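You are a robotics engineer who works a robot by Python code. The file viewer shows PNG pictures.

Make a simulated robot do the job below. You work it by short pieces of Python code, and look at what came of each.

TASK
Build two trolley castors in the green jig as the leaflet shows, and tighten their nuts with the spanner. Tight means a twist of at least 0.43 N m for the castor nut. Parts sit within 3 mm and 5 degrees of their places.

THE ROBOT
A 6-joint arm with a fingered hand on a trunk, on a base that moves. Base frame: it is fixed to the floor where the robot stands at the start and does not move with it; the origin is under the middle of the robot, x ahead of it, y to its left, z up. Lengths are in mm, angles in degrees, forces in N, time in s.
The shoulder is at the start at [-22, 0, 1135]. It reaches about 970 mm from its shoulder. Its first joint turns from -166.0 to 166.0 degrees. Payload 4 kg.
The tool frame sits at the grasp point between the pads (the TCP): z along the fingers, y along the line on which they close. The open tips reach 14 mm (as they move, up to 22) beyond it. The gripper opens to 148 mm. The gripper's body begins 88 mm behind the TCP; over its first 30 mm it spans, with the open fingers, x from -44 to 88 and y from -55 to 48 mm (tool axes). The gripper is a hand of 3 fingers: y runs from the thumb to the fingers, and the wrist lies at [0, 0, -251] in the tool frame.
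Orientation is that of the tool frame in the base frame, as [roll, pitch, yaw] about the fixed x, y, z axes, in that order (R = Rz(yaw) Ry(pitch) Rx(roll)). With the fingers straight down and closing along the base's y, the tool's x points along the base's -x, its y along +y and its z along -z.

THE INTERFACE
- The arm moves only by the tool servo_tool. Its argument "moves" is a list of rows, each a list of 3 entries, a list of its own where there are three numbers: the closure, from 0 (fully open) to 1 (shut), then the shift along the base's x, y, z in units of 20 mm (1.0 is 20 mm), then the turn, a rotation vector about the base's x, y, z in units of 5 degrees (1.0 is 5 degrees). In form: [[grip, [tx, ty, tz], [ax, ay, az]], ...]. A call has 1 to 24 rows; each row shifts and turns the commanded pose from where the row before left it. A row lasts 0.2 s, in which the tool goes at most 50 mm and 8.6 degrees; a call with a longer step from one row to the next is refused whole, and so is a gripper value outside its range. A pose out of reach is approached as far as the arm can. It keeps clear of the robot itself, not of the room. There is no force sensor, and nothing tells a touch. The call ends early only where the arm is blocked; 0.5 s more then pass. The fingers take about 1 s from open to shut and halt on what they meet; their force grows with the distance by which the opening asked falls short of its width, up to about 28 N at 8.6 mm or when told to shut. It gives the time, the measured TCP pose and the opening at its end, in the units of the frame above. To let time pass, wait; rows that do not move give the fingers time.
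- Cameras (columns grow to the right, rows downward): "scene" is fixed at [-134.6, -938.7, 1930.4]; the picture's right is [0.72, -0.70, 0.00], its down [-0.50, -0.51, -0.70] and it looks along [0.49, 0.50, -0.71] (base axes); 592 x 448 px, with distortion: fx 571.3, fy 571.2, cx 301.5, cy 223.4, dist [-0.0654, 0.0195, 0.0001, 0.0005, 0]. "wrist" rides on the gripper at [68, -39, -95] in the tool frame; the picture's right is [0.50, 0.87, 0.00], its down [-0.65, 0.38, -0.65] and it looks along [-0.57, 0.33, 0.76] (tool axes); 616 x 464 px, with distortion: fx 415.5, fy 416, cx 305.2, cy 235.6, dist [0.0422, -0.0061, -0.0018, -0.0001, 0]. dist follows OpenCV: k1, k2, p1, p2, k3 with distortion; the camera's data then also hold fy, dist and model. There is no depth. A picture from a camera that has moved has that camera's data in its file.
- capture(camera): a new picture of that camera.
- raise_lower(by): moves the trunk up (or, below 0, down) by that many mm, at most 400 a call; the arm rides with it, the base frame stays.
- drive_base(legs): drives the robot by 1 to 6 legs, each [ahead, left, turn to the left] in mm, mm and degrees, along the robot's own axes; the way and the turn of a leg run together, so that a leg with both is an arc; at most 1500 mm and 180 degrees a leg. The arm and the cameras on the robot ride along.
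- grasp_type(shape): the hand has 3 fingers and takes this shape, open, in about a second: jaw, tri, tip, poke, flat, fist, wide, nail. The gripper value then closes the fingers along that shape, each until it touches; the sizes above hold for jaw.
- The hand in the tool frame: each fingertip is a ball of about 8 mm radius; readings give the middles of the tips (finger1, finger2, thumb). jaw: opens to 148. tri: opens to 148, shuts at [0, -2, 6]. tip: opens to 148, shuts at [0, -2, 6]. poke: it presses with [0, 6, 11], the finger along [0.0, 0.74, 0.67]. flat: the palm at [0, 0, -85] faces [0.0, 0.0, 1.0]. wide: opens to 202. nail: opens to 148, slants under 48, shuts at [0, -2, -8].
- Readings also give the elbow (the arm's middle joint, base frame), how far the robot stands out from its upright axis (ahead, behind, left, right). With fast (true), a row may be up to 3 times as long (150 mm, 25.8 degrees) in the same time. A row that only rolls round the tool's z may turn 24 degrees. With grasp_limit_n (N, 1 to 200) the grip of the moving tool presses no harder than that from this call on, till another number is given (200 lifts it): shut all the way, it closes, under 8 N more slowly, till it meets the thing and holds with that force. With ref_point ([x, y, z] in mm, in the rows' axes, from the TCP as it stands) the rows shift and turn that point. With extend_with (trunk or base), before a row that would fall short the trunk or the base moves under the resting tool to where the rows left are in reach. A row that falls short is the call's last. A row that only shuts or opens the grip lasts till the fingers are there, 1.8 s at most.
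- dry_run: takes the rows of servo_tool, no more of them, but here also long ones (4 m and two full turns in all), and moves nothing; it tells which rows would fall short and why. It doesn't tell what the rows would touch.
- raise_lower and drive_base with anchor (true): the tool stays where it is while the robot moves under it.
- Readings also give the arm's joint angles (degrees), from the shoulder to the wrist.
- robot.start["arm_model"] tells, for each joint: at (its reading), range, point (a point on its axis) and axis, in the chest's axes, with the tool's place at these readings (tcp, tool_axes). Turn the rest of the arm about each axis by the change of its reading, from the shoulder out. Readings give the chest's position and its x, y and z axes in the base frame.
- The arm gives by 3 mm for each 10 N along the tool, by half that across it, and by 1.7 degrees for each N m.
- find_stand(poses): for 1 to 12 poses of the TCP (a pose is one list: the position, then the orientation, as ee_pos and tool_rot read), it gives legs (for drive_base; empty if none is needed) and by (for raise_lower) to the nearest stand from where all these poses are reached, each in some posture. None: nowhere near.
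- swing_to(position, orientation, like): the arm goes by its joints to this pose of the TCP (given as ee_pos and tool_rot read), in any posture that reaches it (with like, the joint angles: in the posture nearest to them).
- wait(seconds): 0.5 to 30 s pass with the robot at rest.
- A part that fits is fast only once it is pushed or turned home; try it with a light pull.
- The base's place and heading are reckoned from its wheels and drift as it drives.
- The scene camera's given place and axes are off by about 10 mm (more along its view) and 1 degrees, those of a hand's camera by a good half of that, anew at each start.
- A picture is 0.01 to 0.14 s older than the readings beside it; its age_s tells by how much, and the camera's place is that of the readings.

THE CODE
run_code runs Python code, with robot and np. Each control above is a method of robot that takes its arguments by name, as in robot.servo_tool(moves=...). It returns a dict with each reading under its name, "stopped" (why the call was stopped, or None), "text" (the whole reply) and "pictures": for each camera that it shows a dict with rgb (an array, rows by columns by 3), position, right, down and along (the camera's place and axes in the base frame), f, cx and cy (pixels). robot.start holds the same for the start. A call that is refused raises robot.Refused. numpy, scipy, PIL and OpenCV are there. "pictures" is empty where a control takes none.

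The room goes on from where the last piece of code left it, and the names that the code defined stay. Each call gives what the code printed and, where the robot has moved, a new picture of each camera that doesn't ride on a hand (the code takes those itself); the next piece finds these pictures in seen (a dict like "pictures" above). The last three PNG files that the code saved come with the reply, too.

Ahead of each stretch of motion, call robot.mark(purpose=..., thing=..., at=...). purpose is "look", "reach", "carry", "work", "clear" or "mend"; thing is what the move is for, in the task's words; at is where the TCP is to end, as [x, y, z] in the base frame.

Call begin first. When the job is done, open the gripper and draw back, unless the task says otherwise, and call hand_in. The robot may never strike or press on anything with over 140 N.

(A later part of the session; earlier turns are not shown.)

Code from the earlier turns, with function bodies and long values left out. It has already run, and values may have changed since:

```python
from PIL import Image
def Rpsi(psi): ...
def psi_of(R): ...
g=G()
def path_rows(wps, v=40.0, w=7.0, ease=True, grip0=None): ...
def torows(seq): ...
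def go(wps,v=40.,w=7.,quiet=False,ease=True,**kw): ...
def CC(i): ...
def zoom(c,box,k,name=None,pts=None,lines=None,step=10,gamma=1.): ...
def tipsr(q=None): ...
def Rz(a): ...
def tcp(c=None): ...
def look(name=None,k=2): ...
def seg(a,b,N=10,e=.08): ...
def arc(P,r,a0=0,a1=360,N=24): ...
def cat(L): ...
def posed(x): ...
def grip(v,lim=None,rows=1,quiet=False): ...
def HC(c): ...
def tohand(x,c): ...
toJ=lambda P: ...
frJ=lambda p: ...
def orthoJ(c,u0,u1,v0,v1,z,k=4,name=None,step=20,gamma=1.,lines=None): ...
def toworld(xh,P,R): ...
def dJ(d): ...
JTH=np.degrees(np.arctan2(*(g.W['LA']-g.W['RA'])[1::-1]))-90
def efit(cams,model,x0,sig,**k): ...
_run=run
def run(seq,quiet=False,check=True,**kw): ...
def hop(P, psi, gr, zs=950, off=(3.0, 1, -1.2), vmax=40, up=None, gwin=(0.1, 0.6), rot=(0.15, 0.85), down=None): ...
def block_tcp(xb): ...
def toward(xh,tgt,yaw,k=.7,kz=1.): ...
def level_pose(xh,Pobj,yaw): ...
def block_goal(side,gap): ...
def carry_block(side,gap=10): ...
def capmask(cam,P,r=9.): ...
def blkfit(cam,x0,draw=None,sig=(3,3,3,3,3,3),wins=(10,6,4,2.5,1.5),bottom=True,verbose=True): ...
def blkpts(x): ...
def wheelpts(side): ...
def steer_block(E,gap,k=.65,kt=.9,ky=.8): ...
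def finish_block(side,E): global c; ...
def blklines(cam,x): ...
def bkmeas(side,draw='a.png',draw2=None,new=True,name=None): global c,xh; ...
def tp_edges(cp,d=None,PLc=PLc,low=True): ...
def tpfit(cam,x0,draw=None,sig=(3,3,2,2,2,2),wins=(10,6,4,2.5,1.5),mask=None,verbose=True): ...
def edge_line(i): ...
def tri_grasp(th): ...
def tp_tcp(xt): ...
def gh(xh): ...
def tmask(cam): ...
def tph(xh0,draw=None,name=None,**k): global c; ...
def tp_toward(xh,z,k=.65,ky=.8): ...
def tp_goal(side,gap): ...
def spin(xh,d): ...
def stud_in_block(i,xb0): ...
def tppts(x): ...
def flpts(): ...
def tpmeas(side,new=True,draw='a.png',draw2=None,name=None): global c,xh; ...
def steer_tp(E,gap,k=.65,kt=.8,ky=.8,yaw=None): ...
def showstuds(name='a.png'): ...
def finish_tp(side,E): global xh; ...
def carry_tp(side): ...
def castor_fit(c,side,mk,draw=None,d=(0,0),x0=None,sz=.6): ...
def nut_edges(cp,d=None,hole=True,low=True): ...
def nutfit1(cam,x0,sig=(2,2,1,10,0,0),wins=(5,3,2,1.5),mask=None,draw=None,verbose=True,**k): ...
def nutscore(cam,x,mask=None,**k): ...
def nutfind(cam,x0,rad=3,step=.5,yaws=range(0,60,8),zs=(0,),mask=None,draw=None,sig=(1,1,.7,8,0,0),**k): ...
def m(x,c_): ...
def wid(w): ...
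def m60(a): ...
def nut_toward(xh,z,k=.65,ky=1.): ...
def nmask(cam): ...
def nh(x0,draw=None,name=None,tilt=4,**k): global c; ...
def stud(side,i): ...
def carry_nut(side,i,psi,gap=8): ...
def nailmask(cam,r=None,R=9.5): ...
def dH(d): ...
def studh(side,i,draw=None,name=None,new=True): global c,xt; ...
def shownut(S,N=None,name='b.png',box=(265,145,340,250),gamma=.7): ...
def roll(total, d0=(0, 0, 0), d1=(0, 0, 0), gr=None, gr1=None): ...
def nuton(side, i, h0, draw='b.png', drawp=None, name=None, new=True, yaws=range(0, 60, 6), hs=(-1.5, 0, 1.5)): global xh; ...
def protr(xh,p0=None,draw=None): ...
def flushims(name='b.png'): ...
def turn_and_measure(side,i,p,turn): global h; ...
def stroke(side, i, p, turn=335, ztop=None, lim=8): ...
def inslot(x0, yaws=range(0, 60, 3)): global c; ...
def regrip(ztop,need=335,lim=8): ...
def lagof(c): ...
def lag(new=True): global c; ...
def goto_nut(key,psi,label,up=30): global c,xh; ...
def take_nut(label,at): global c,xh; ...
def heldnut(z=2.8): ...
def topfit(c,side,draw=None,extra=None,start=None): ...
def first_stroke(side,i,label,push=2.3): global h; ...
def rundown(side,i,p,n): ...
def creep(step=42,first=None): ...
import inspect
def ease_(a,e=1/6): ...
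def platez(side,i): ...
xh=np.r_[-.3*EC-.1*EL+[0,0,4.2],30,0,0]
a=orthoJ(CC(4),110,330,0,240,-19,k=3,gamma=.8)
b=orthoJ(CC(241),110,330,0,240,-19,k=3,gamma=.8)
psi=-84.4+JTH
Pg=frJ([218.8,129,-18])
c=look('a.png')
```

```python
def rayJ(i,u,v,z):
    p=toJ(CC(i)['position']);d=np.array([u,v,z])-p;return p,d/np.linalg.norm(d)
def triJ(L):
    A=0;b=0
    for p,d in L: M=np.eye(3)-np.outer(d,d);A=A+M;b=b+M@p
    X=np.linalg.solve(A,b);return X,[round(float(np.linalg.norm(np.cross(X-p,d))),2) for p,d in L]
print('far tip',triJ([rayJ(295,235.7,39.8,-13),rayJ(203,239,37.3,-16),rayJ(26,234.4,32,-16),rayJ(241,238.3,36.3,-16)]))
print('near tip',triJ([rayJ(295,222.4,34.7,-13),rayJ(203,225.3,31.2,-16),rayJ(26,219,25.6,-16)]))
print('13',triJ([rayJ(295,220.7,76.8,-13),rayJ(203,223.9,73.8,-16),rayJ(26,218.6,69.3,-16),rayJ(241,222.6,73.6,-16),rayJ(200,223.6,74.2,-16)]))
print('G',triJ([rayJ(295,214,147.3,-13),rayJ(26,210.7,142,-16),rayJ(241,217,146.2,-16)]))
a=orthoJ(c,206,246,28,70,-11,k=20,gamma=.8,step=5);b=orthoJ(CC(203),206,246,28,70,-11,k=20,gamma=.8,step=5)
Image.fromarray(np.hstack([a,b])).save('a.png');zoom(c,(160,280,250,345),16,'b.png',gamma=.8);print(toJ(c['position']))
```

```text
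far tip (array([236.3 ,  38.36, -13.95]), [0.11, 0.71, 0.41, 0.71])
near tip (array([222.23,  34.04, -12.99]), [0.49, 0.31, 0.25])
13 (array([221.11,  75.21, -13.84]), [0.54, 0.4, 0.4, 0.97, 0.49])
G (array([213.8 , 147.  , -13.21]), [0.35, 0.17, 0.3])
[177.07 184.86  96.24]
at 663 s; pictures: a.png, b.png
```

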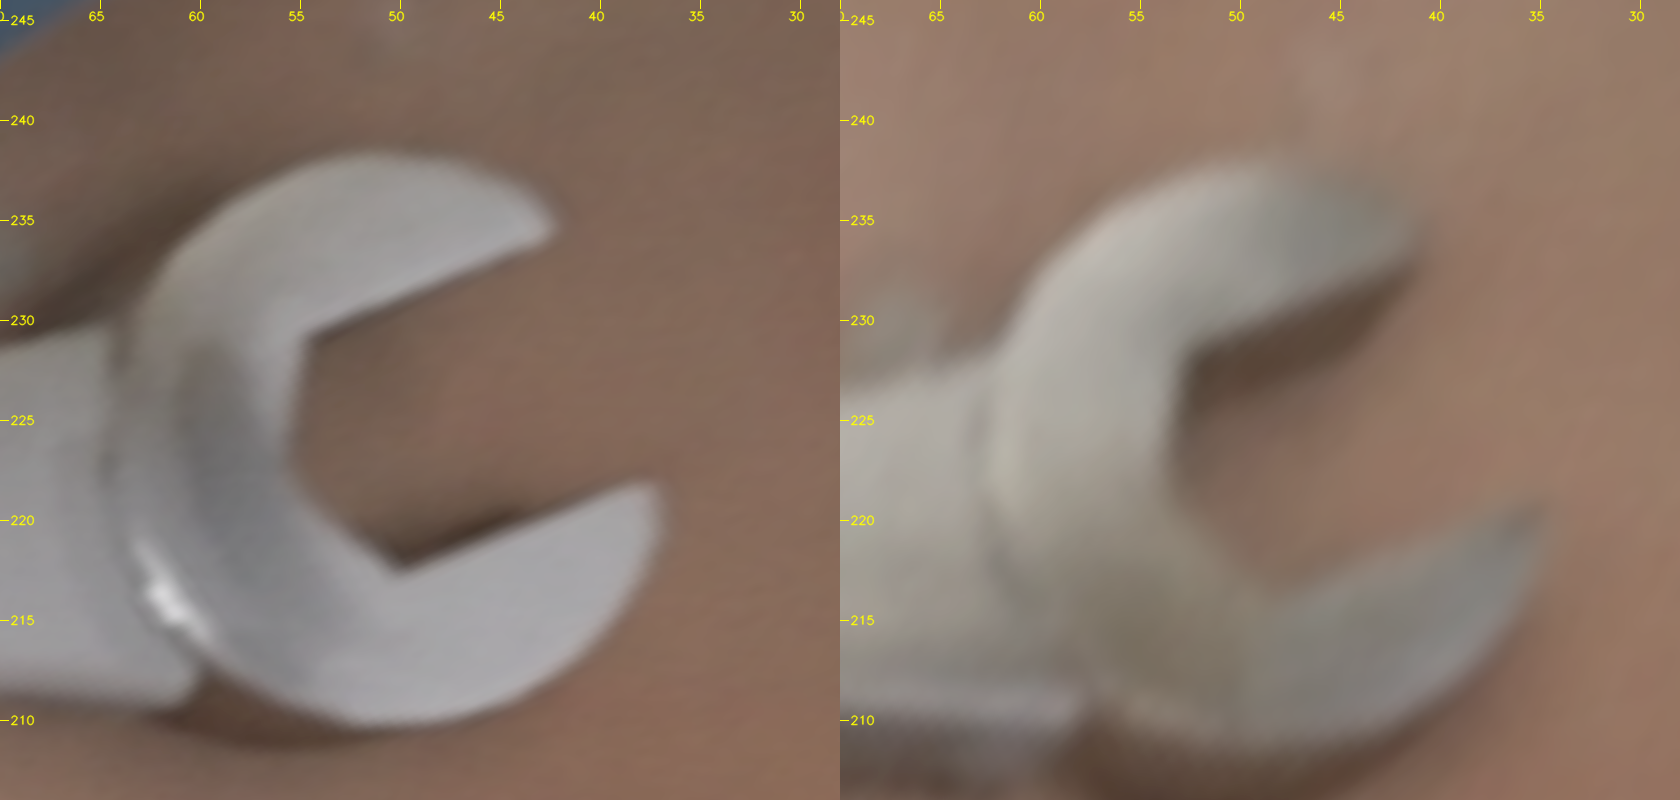

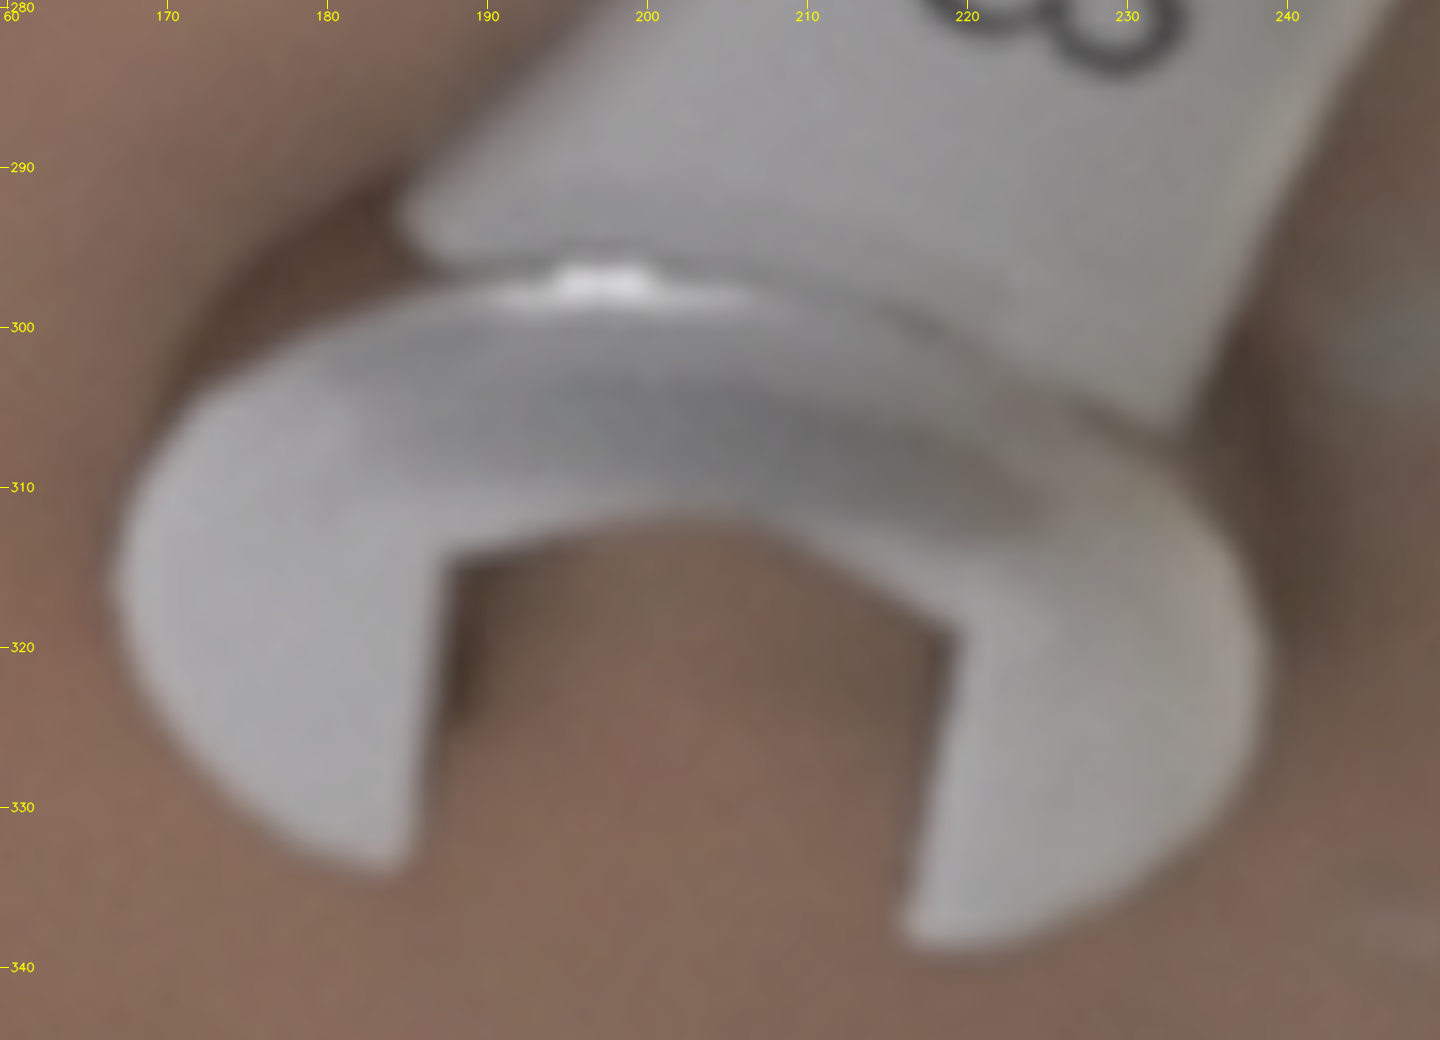

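```python
SS=np.array([16,21,28,40,70,100,130.])
SH=np.r_[6.6,-3.6,-1.3,14.3,0.,-15.,8.6,7.8,7.2,6.7,6.3,6.0,5.8]   # half slot, corner x, head cx, head R, handle offset, handle angle, half widths
def spmodel(sh,jaw=True,handle=True):
    w,xc,cx,Rh,ho,ha=sh[:6];L=[];xt=cx+np.sqrt(Rh**2-w**2)
    if jaw:
        for s in (1,-1):
            L+=[seg([xc,s*w,-.2],[xt-.8,s*w,-.2],8,.12),seg([xc,s*w,-.1],[xc-.577*(w-1.8),s*1.8,-.1],4,.2)]
        L+=[arc([cx,0,-.4],Rh,38,105,10),arc([cx,0,-.4],Rh,-120,-38,12)]
    if handle:
        ex=Rz(ha)[:,0];ey=Rz(ha)[:,1];s_=np.arange(18,131,3.)
        for s in (1,-1):
            f=lambda t:np.array([cx,0,-1.6])-t[:,None]*ex+(ho+s*np.interp(t,SS,sh[6:]))[:,None]*ey
            P=f(s_);T=f(s_+.1)-P;L.append((P,T/np.linalg.norm(T,axis=1)[:,None]))
    return cat(L)
def mfull(x,c_):
    P,R=posed(x);p,T=spmodel(x[6:]);return c_,P+p@R.T,T@R.T
x0=np.r_[frJ([225.4,45.8,-13.3]),-69+JTH,0,0];x0=tohand(x0,c);print(x0)
cam=HC(c);sg=np.r_[2,2,0,3,0,0,.4,0,1,1,.5,2,[.6]*7]
x=efit([cam],mfull,np.r_[x0,SH],sg,wins=(4,3,2,1.5),masks=[nailmask(cam)],draw='a.png');SH=x[6:].copy();xs=x[:6].copy();print(toJ(toworld(xs,*tcp())[:3]))
```

```text
[ 83.36   0.73 -20.72  15.89   0.19  -0.14]
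efit n 122 med 0.09 in 1.00 x [ 83.14   0.95 -20.72  16.32   0.19  -0.14   6.65  -3.6   -1.26  14.58
  -1.98 -16.22   9.18   8.35   7.59   7.35   6.69   6.38   6.37] sd [0.09 0.04 0.   0.43 0.   0.   0.04 0.   0.14 0.04 0.06 0.43 0.19 0.1
 0.08 0.05 0.04 0.03 0.05]
[225.6   46.05 -13.3 ]
at 663 s; pictures: a.png
```

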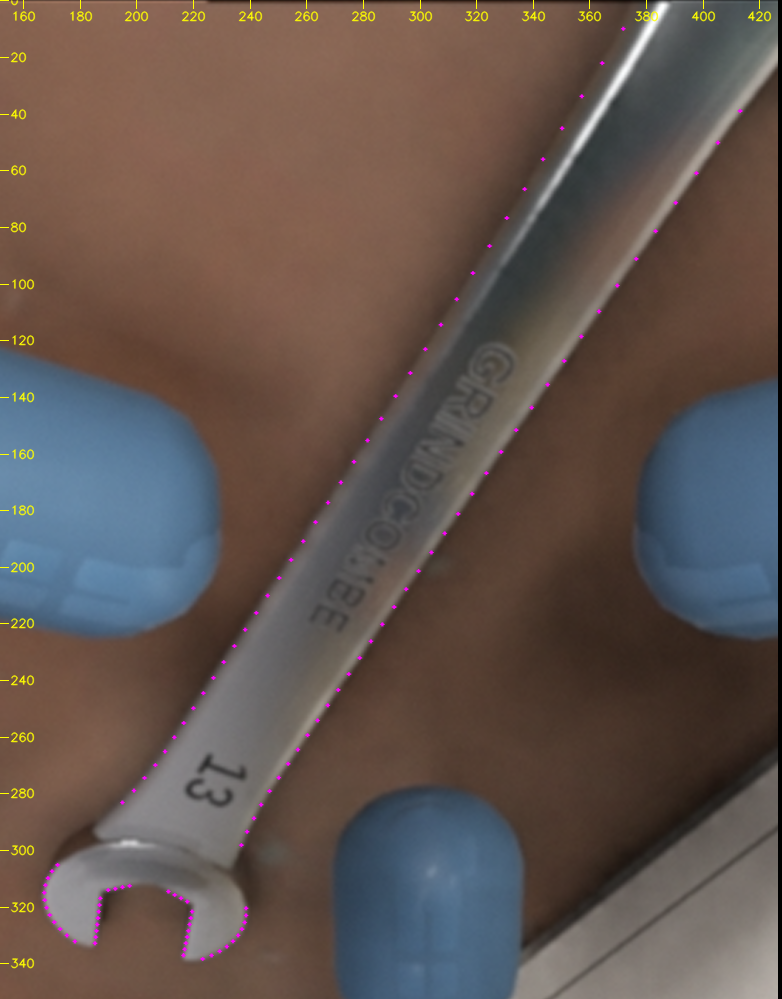

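```python
def spfit(x0,sig=(2,2,1,2,1.5,1),draw='a.png',wins=(5,3,2,1.5),extra=None,box=None,verbose=True):
    cam=HC(c);p,T=spmodel(SH)
    def m(x,c_):
        P,R=posed(x);return c_,P+p@R.T,T@R.T
    mk=nailmask(cam)
    return efit([cam],m,x0,sig,wins=wins,masks=[mk if extra is None else mk|extra],draw=draw,box=box,verbose=verbose)
g.spanner0=toworld(xs,*tcp())
d=dH([-1.2,1.5,0]);go([(g.P+d+[0,0,-14],g.R,g.grip),(g.P+d+[0,0,-25.2],g.R,g.grip)],v=6)
c=look();xs=spfit(xs+[1.2,-1.5,25.2,0,0,0],sig=(2,2,1.5,1,.3,.3))
```

```text
t 665.1 pos [745.2, -200.0, 852.8] psi -106.4 err [-2.08 -0.3  -0.47] [ 0.12  0.07 -0.59] w 40.5 stop None q [-9.1, 40.0, 0.0, 97.8, -1.7, 35.4, 5.4]
pic 296 tcp [ 746.97 -198.76  851.93] off [-0.31  0.94 -1.34] rot [ 0.24  0.15 -0.45] tips [29.36 29.35 28.2 ] [-7.8 -7.4 -8.2]
efit n 121 med 0.13 in 0.98 x [83.67 -0.76  3.81 16.51 -0.01  0.32] sd [0.24 0.06 0.14 0.05 0.21 0.13]
at 665 s; pictures: scene, a.png
```

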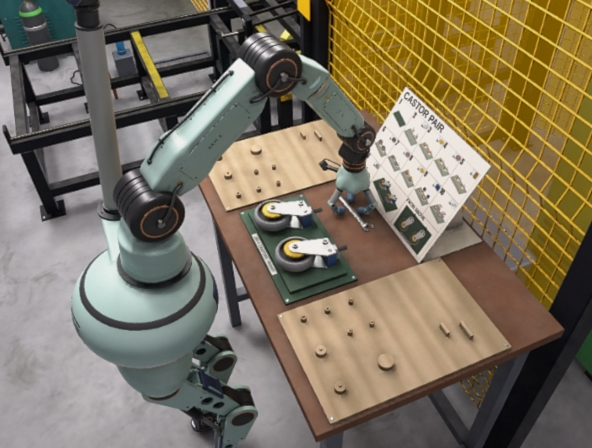

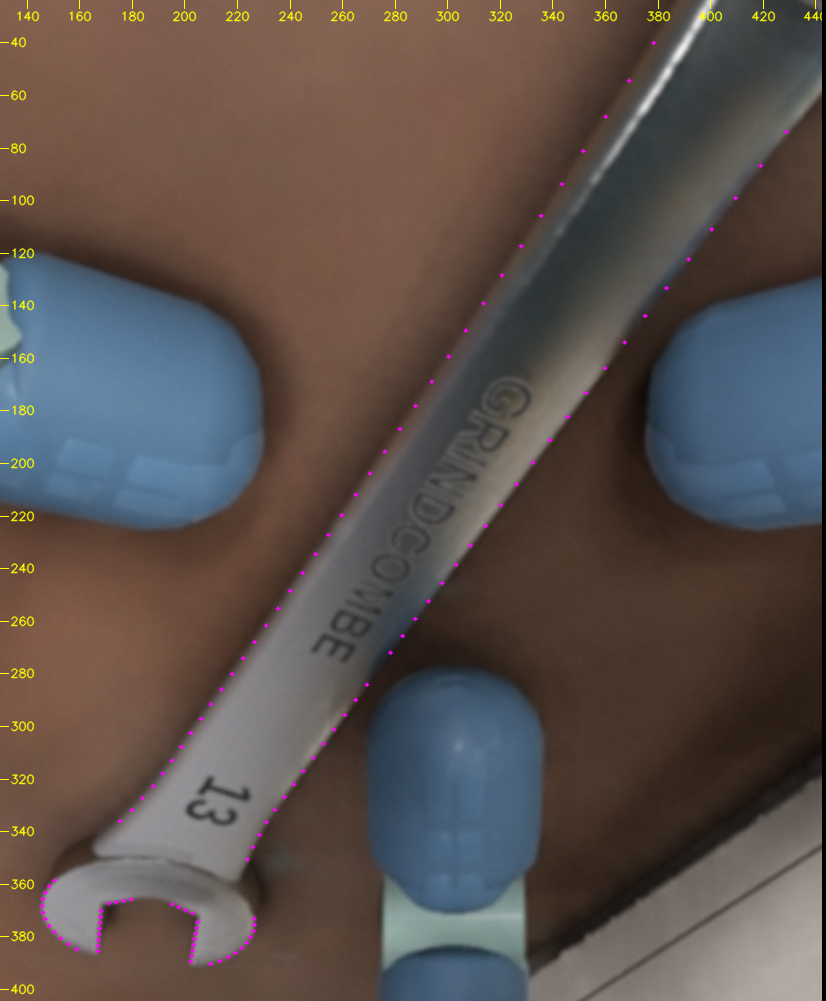

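```python
go([(g.P+[0,0,-1.3],g.R,g.grip)],v=2,ease=False,quiet=True)
grip(1.,5)
c=look('b.png');xs=spfit(xs,sig=(2,3,1.5,3,3,1),wins=(8,5,3,2,1.5));print(g.last['fingertips'])
```

```text
t 667.2 pos [745.8, -199.8, 851.3] psi -106.4 err [-1.48 -0.1  -0.67] [ 0.12  0.07 -0.59] w 10.9 stop None q [-9.1, 40.1, 0.0, 97.7, -1.7, 35.3, 5.4]
pic 297 tcp [ 747.66 -199.62  849.01] off [ 0.38  0.08 -2.96] rot [ 0.21  0.02 -0.47] tips [ 7.94  8.62 19.  ] [-8.1 -7.1 -7.4]
efit n 76 med 0.17 in 0.75 x [83.32 -2.96  5.56 16.36 -0.6   0.39] sd [0.35 0.08 0.19 0.1  0.25 0.34]
[[6.4, 4.7, -8.1], [-6.8, 5.3, -7.1], [0.1, -19.0, -7.4]]
at 667 s; pictures: scene, b.png, a.png
```

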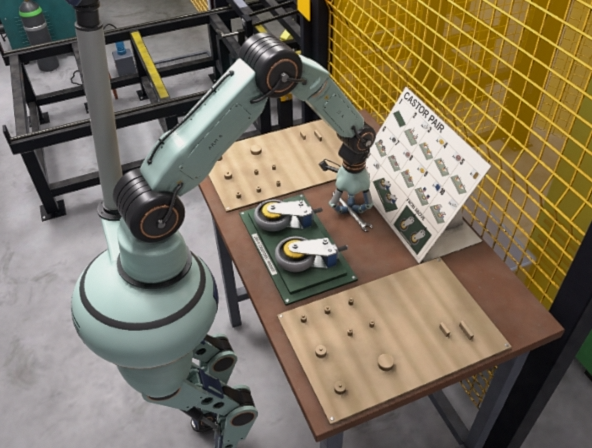

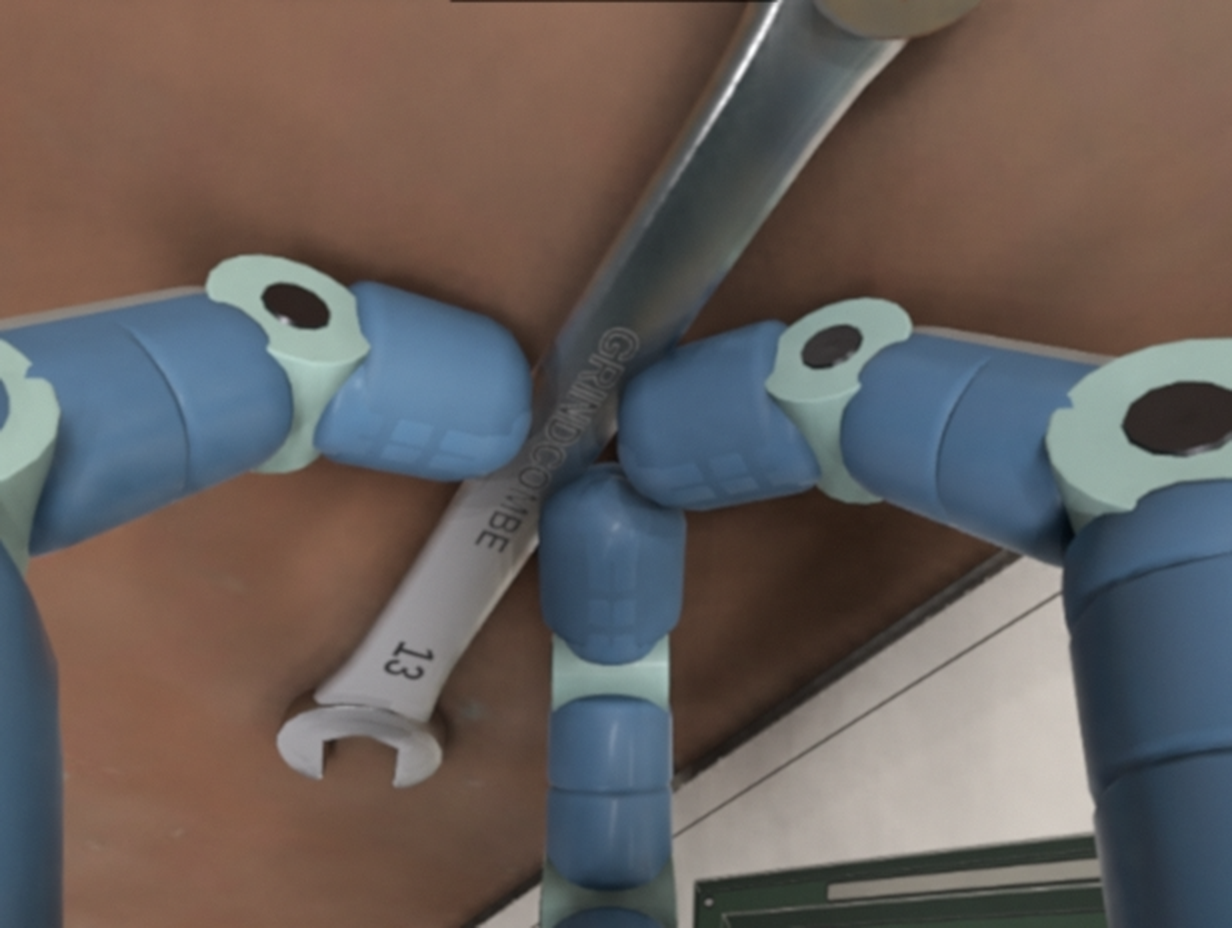

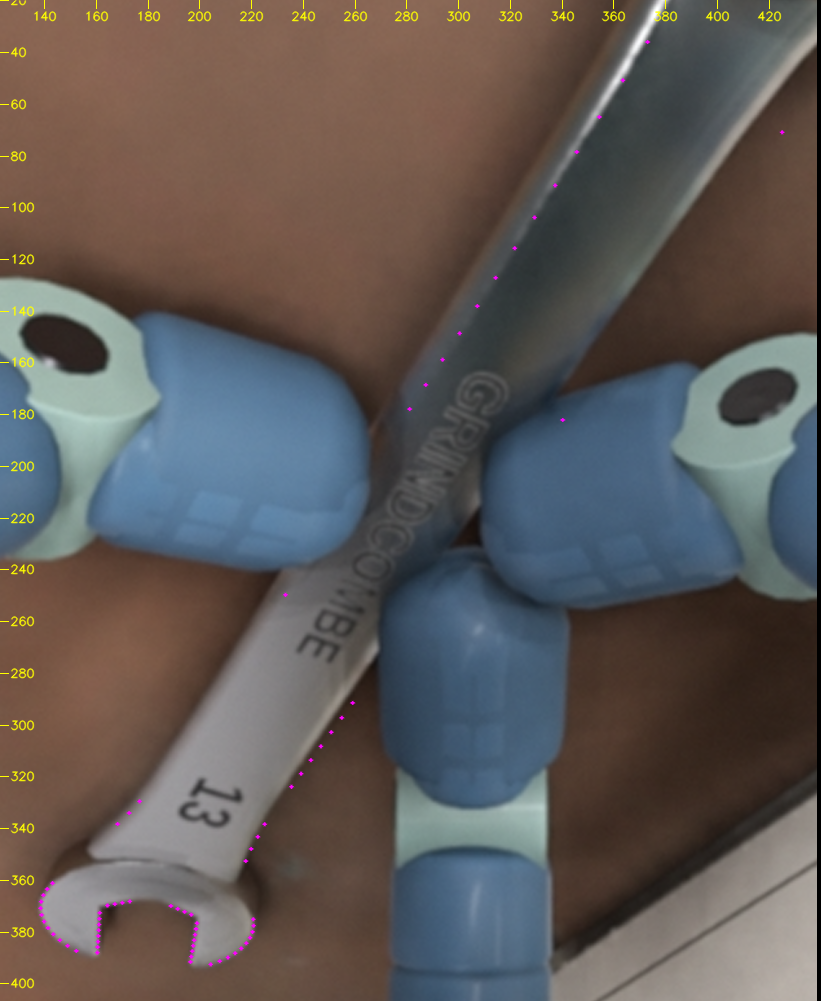

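```python
def spfind(x0,dy=(-2,0,2),da=(-2,0,2),sig=(2,2,1,2,2,1),draw='a.png',extra=None,box=None):
    best=None
    for a in da:
        for y in dy:
            x=spfit(x0+[0,y,0,a,0,0],sig,None,(4,3,2,1.5),extra,verbose=False)
            if best is None or g.score>best[0]: best=(g.score,x)
    return spfit(best[1],sig,draw,(2,1.5),extra,box)
xs=spfind(xs,draw=None)
robot.mark(purpose='carry',thing='spanner',at=[float(v) for v in stud('L',1)+dJ([65,55,-8])])
go([(g.P+[0,0,10],g.R,g.grip)],v=4,grasp_limit_n=10)
c=look('b.png');xs=spfind(xs,sig=(2,2,2,2,3,2));print(g.last['fingertips'])
```

```text
efit n 102 med 0.10 in 0.96 x [83.3  -2.97  5.58 17.47 -0.47  0.31] sd [0.24 0.05 0.14 0.04 0.24 0.13]
t 668.5 pos [747.0, -197.6, 860.9] psi -106.4 err [-0.28  2.1  -1.07] [ 0.12  0.07 -0.59] w 7.8 stop None q [-9.2, 39.1, 0.0, 97.8, -1.7, 36.3, 5.5]
pic 298 tcp [ 747.48 -198.93  859.82] off [ 0.2   0.77 -2.15] rot [ 0.19  0.07 -0.39] tips [ 6.45  7.49 19.1 ] [-9.  -9.  -7.6]
efit n 79 med 0.21 in 0.82 x [82.4  -3.73  5.07 18.11  1.56  1.58] sd [0.55 0.13 0.37 0.06 0.63 0.19]
[[5.9, 2.6, -9.0], [-6.2, 4.2, -9.0], [-0.2, -19.1, -7.6]]
at 668 s; pictures: scene, b.png, a.png
```

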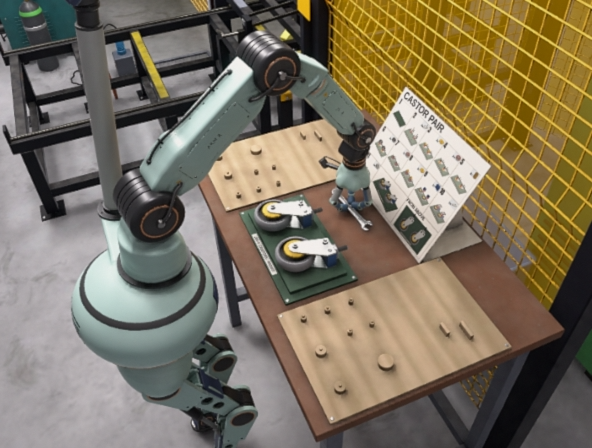

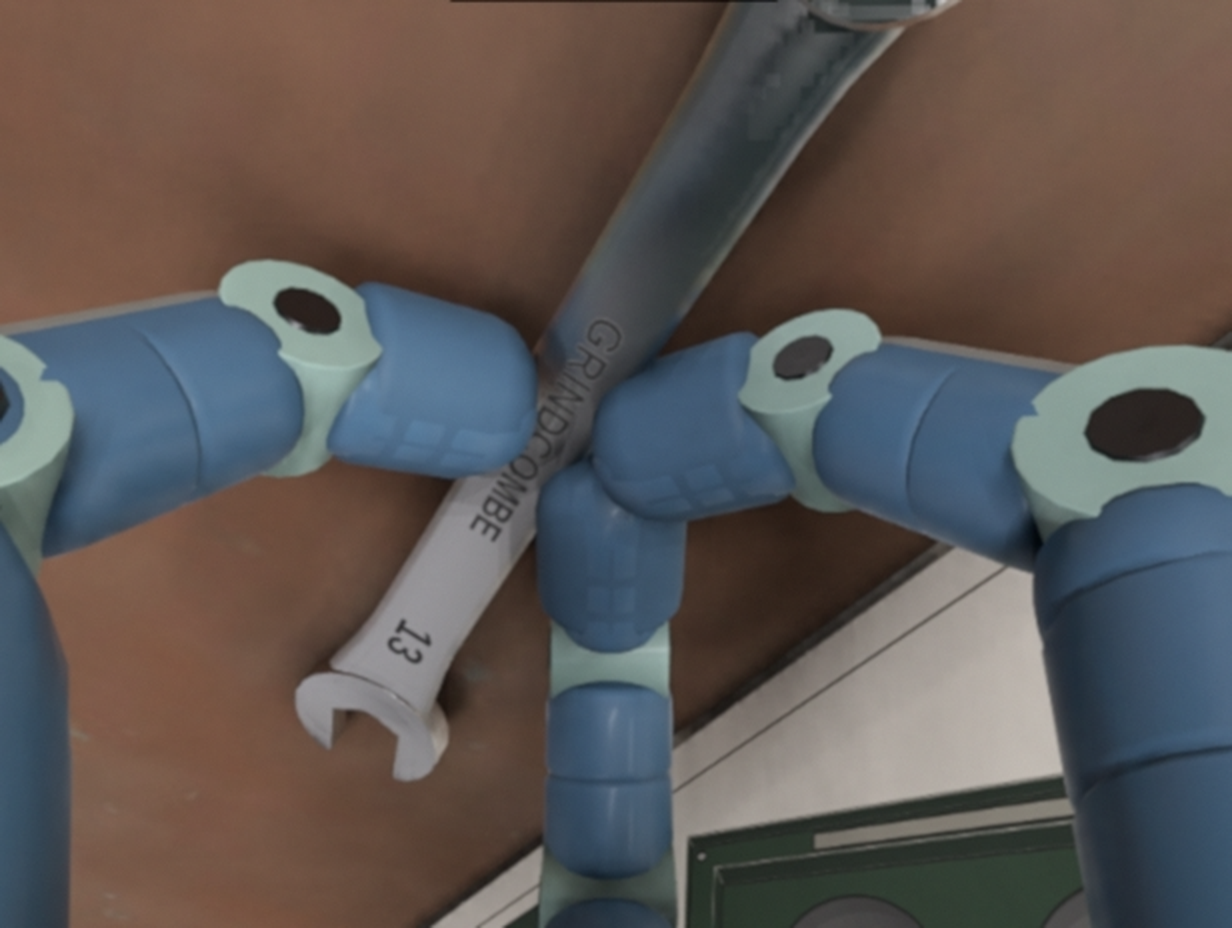

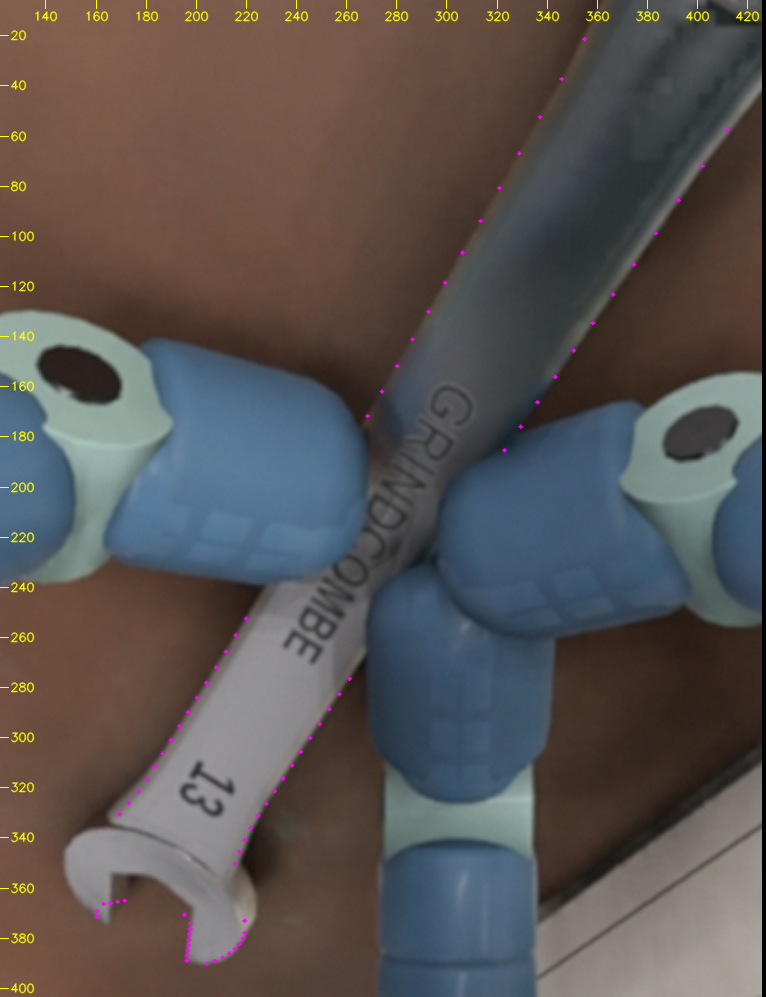

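```python
best=None
for roll_ in (15,25,35):
    for z in (-3,-1,1,3):
        for ty in (0,2,4):
            x0=np.r_[83,-4,z,17.5,roll_,ty]
            x=spfit(x0,(2,3,3,3,10,3),None,(6,4,3,2,1.5),verbose=False)
            if best is None or g.score>best[0]: best=(g.score,x)
xs=spfit(best[1],(2,3,3,3,10,3),'a.png',(2,1.5));print(best[0])
P,R=posed(xs);ex=R@Rz(SH[5])[:,0];ey=R@Rz(SH[5])[:,1];print(ex,ey)
for s in (0,83,150): print(s,P-ex*s)
```

```text
efit n 100 med 0.10 in 0.90 x [83.61 -3.14  1.06 17.94 18.43  2.91] sd [0.27 0.06 0.17 0.02 0.27 0.13]
644.21814
[ 1.    0.04 -0.04] [-0.02  0.95  0.32]
0 [83.61 -3.14  1.06]
83 [ 0.73 -6.18  4.41]
150 [-66.17  -8.63   7.12]
at 668 s; pictures: a.png
```

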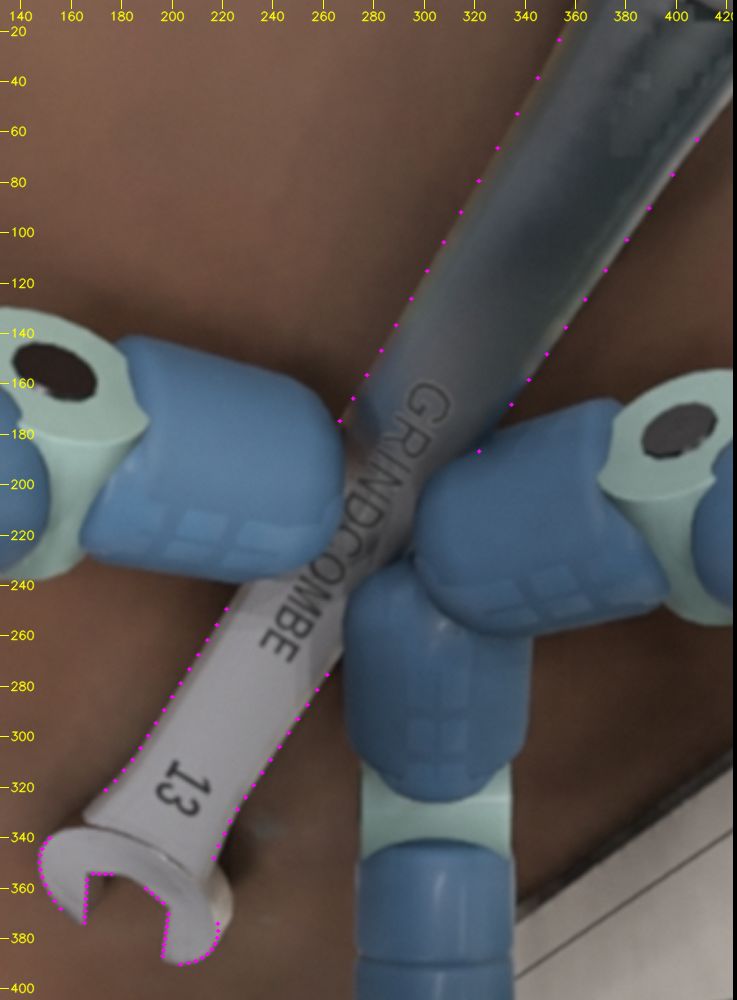

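```python
go([(g.P+[0,0,10],g.R,g.grip)],v=5)
c=look('b.png');x_=xs.copy();xs=spfit(xs,(2,3,3,3,10,3),'a.png',(6,4,3,2,1.5));print(xs-x_,g.last['fingertips'])
```

```text
t 669.6 pos [745.5, -198.6, 872.1] psi -106.4 err [-1.78  1.1   0.13] [ 0.22  0.04 -0.59] w 7.3 stop None q [-9.2, 37.9, 0.0, 97.9, -1.6, 37.3, 5.3]
pic 299 tcp [ 747.18 -198.48  870.24] off [-0.1   1.22 -1.73] rot [ 0.18  0.05 -0.5 ] tips [ 6.45  5.92 19.1 ] [-9.  -8.8 -7.6]
efit n 97 med 0.15 in 0.87 x [83.31 -3.12  1.36 18.1  27.55  3.44] sd [0.3  0.07 0.18 0.03 0.26 0.22]
[-0.29  0.02  0.3   0.16  9.12  0.52] [[5.9, 2.6, -9.0], [-5.1, 3.0, -8.8], [-0.2, -19.1, -7.6]]
at 670 s; pictures: scene, b.png, a.png
```

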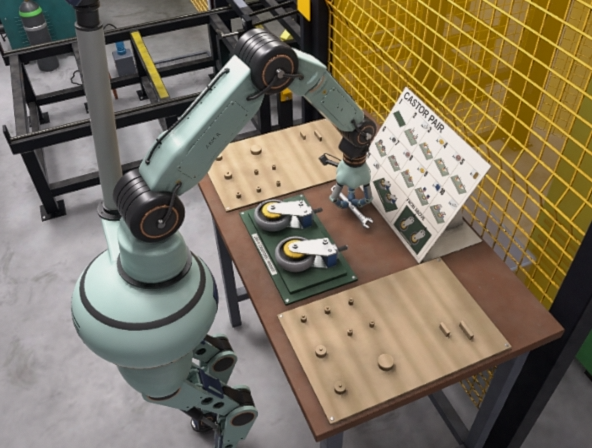

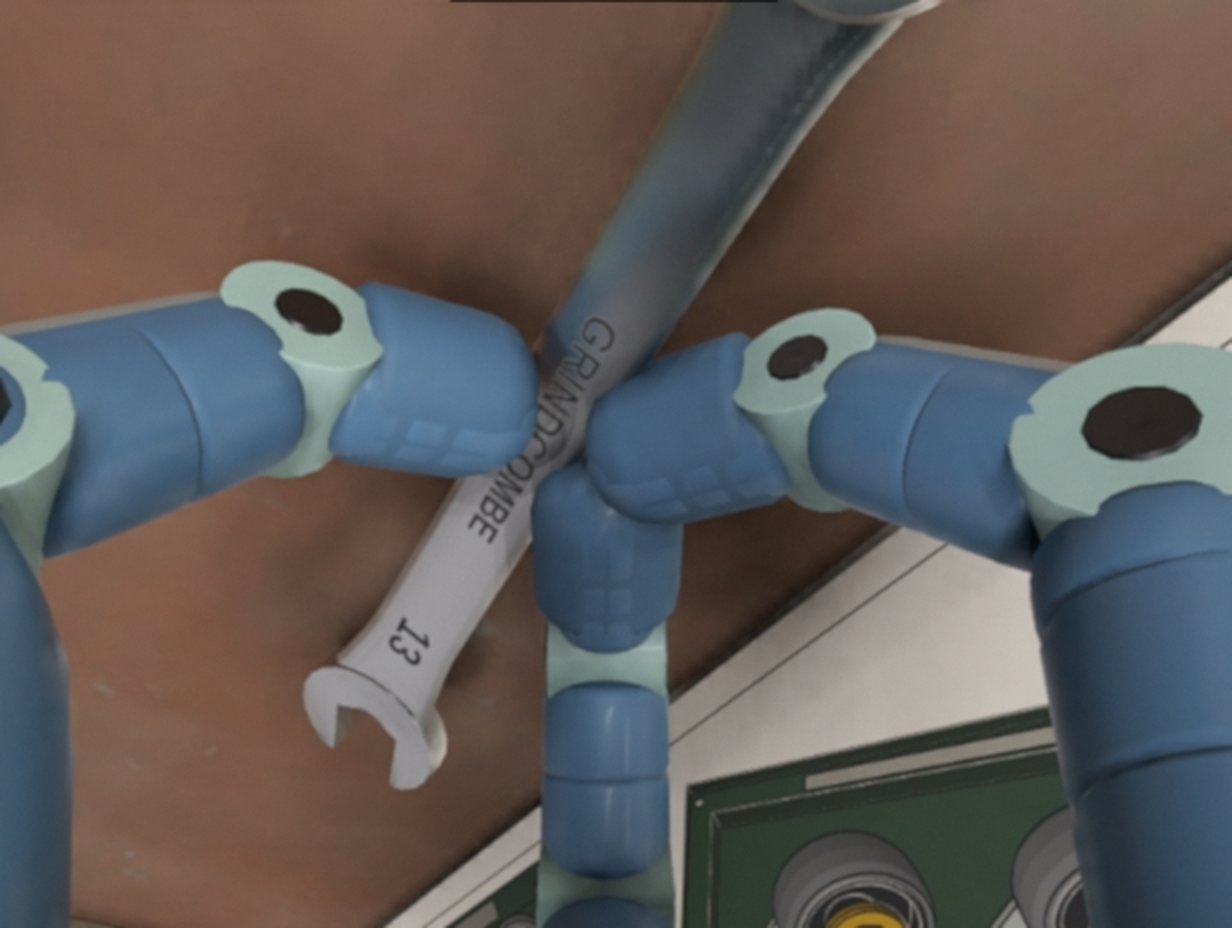

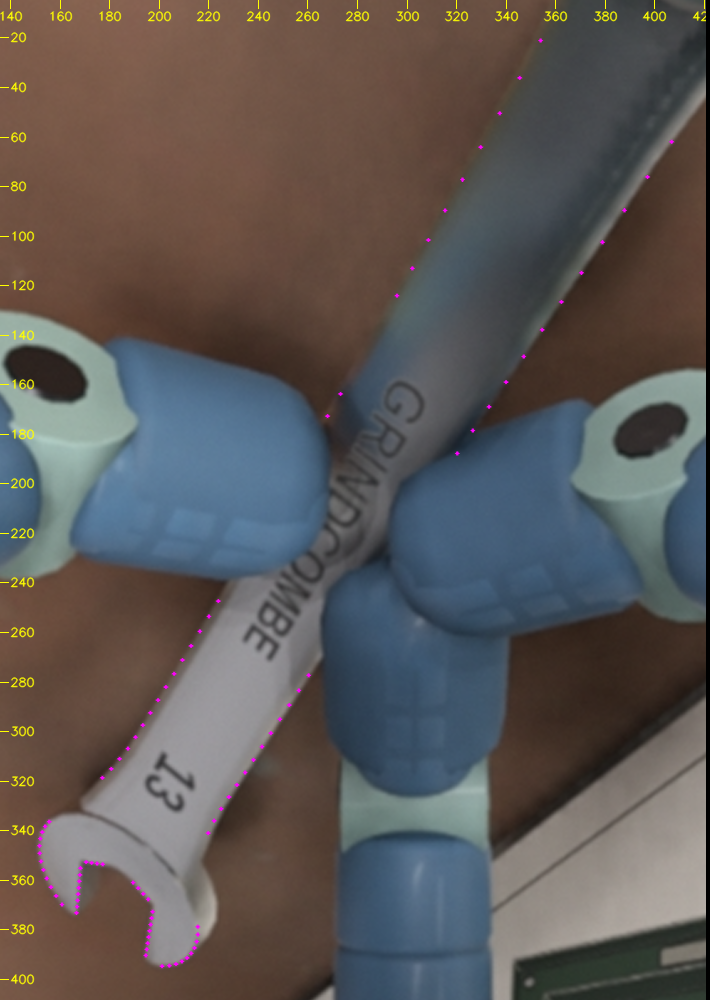

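```python
grip(1.,15,rows=4)
c=look('b.png');x_=xs.copy();xs=spfit(xs,(2,3,3,3,10,3),'a.png',(6,4,3,2,1.5));print(xs-x_,g.last['fingertips'])
```

```text
t 670.4 pos [745.6, -198.5, 872.1] psi -106.4 err [-1.68  1.2   0.13] [ 0.22  0.04 -0.59] w 6.1 stop None q [-9.2, 37.9, 0.0, 97.9, -1.6, 37.4, 5.4]
pic 300 tcp [ 747.38 -198.39  870.35] off [ 0.1   1.31 -1.62] rot [ 0.17  0.06 -0.49] tips [ 6.77  6.21 19.4 ] [-9.8 -9.5 -6. ]
efit n 93 med 0.22 in 0.75 x [83.15 -1.35 -0.24 19.22 34.31  5.34] sd [0.4  0.1  0.25 0.02 0.28 0.19]
[-0.16  1.77 -1.6   1.12  6.75  1.9 ] [[6.4, 2.2, -9.8], [-5.2, 3.4, -9.5], [0.4, -19.4, -6.0]]
at 670 s; pictures: scene, b.png, a.png
```

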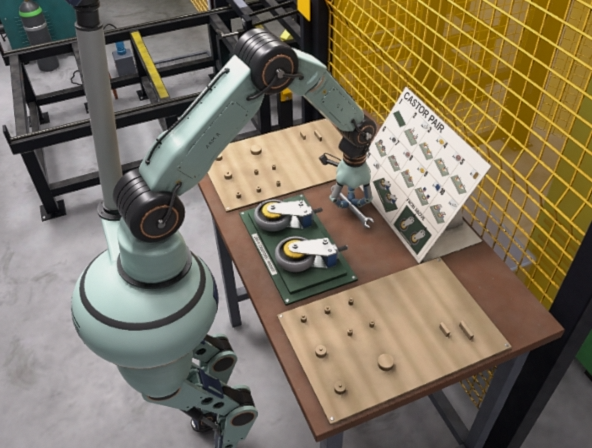

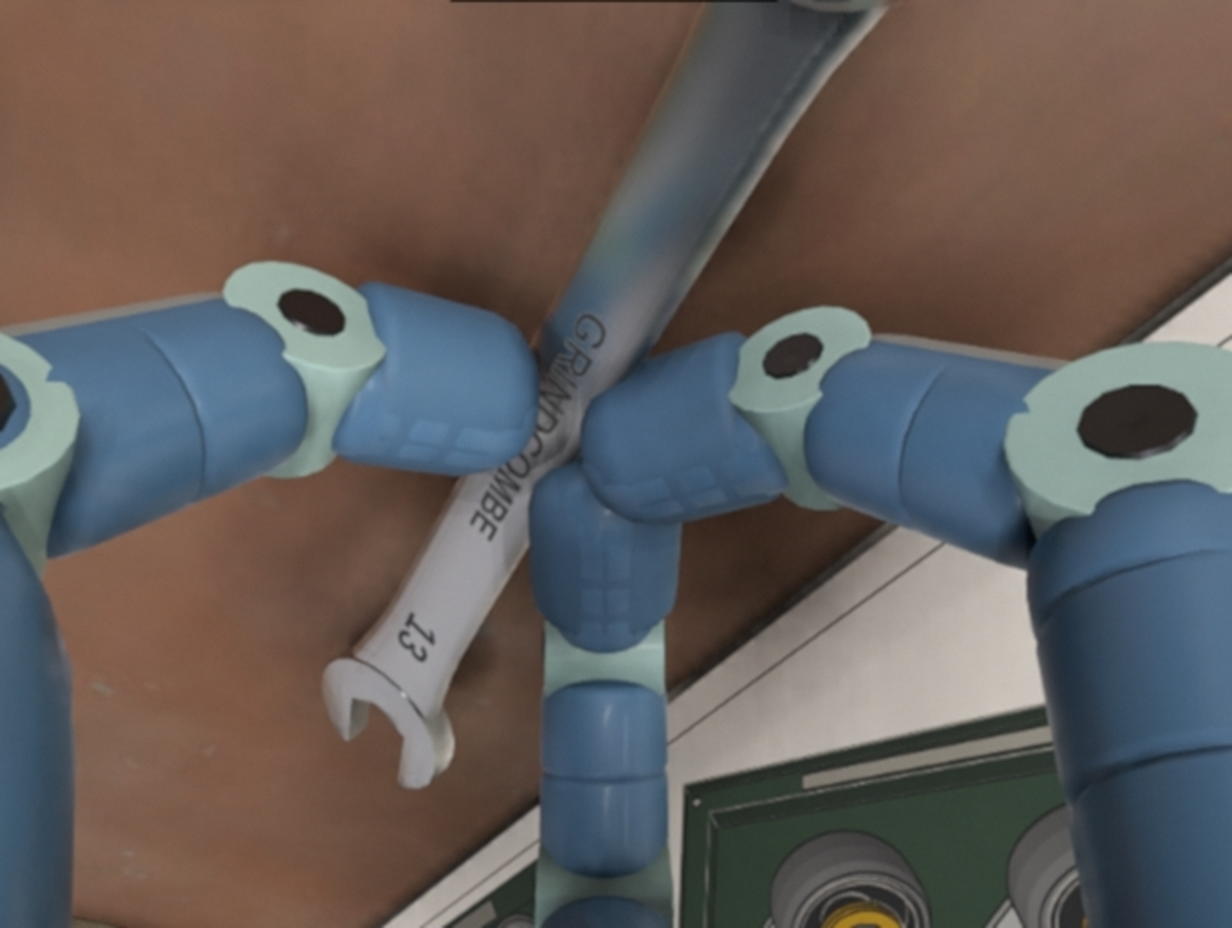

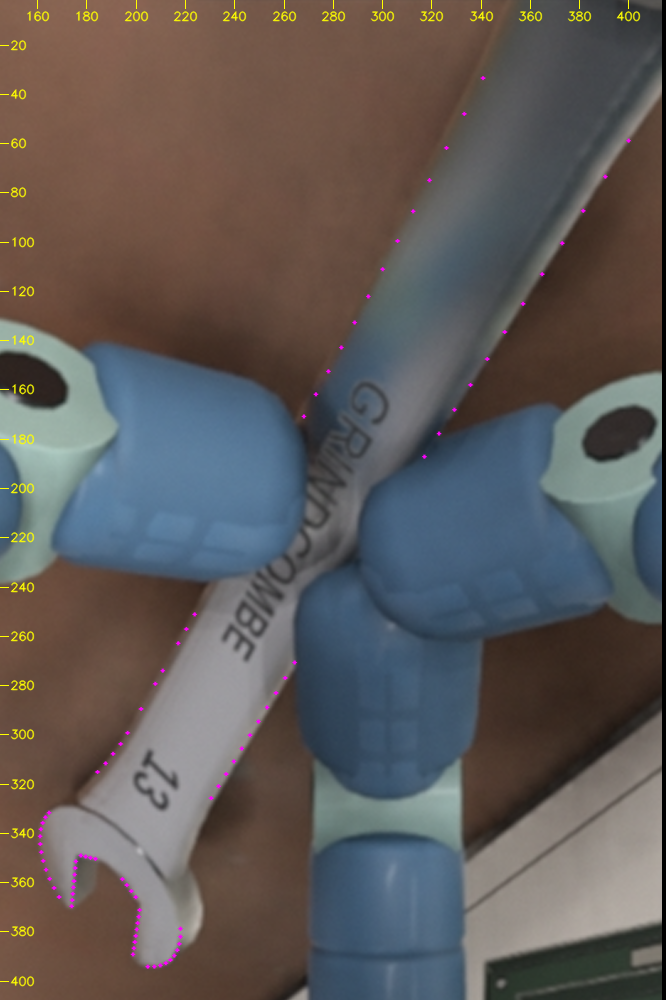

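```python
def spfit2(xs,draw='a.png'):
    best=None
    for dr in (0,4,-4):
        x=spfit(xs+[0,0,0,0,dr,0],(2,3,3,3,10,3),None,(5,3,2,1.5),verbose=False)
        if best is None or g.score>best[0]: best=(g.score,x)
    return spfit(best[1],(2,3,3,3,10,3),draw,(2,1.5))
xs=spfit2(xs,None)
for k in range(2):
    q=robot.wait(seconds=2.);c=look();x_=xs.copy();xs=spfit2(xs);print(xs-x_,q['fingertips'])
```

```text
efit n 93 med 0.22 in 0.75 x [83.18 -1.35 -0.25 19.22 34.3   5.36] sd [0.4  0.1  0.25 0.02 0.28 0.19]
pic 301 tcp [ 747.28 -198.39  870.35] off [-0.    1.31 -1.62] rot [ 0.17  0.06 -0.49] tips [ 6.77  6.21 19.4 ] [-9.8 -9.5 -6. ]
efit n 94 med 0.24 in 0.77 x [83.13 -1.36 -0.22 19.22 34.35  5.37] sd [0.41 0.1  0.26 0.02 0.28 0.18]
[-0.05 -0.02  0.03  0.    0.05  0.01] [[6.4, 2.2, -9.8], [-5.2, 3.4, -9.5], [0.4, -19.4, -6.0]]
pic 302 tcp [ 747.38 -198.39  870.35] off [ 0.1   1.31 -1.62] rot [ 0.18  0.06 -0.49] tips [ 6.77  6.21 19.4 ] [-9.8 -9.5 -6. ]
efit n 92 med 0.23 in 0.79 x [83.24 -1.33 -0.28 19.22 34.33  5.18] sd [0.41 0.1  0.26 0.02 0.28 0.17]
[ 0.11  0.03 -0.06 -0.   -0.01 -0.19] [[6.4, 2.2, -9.8], [-5.2, 3.4, -9.5], [0.4, -19.4, -6.0]]
at 674 s; pictures: scene, a.png
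```

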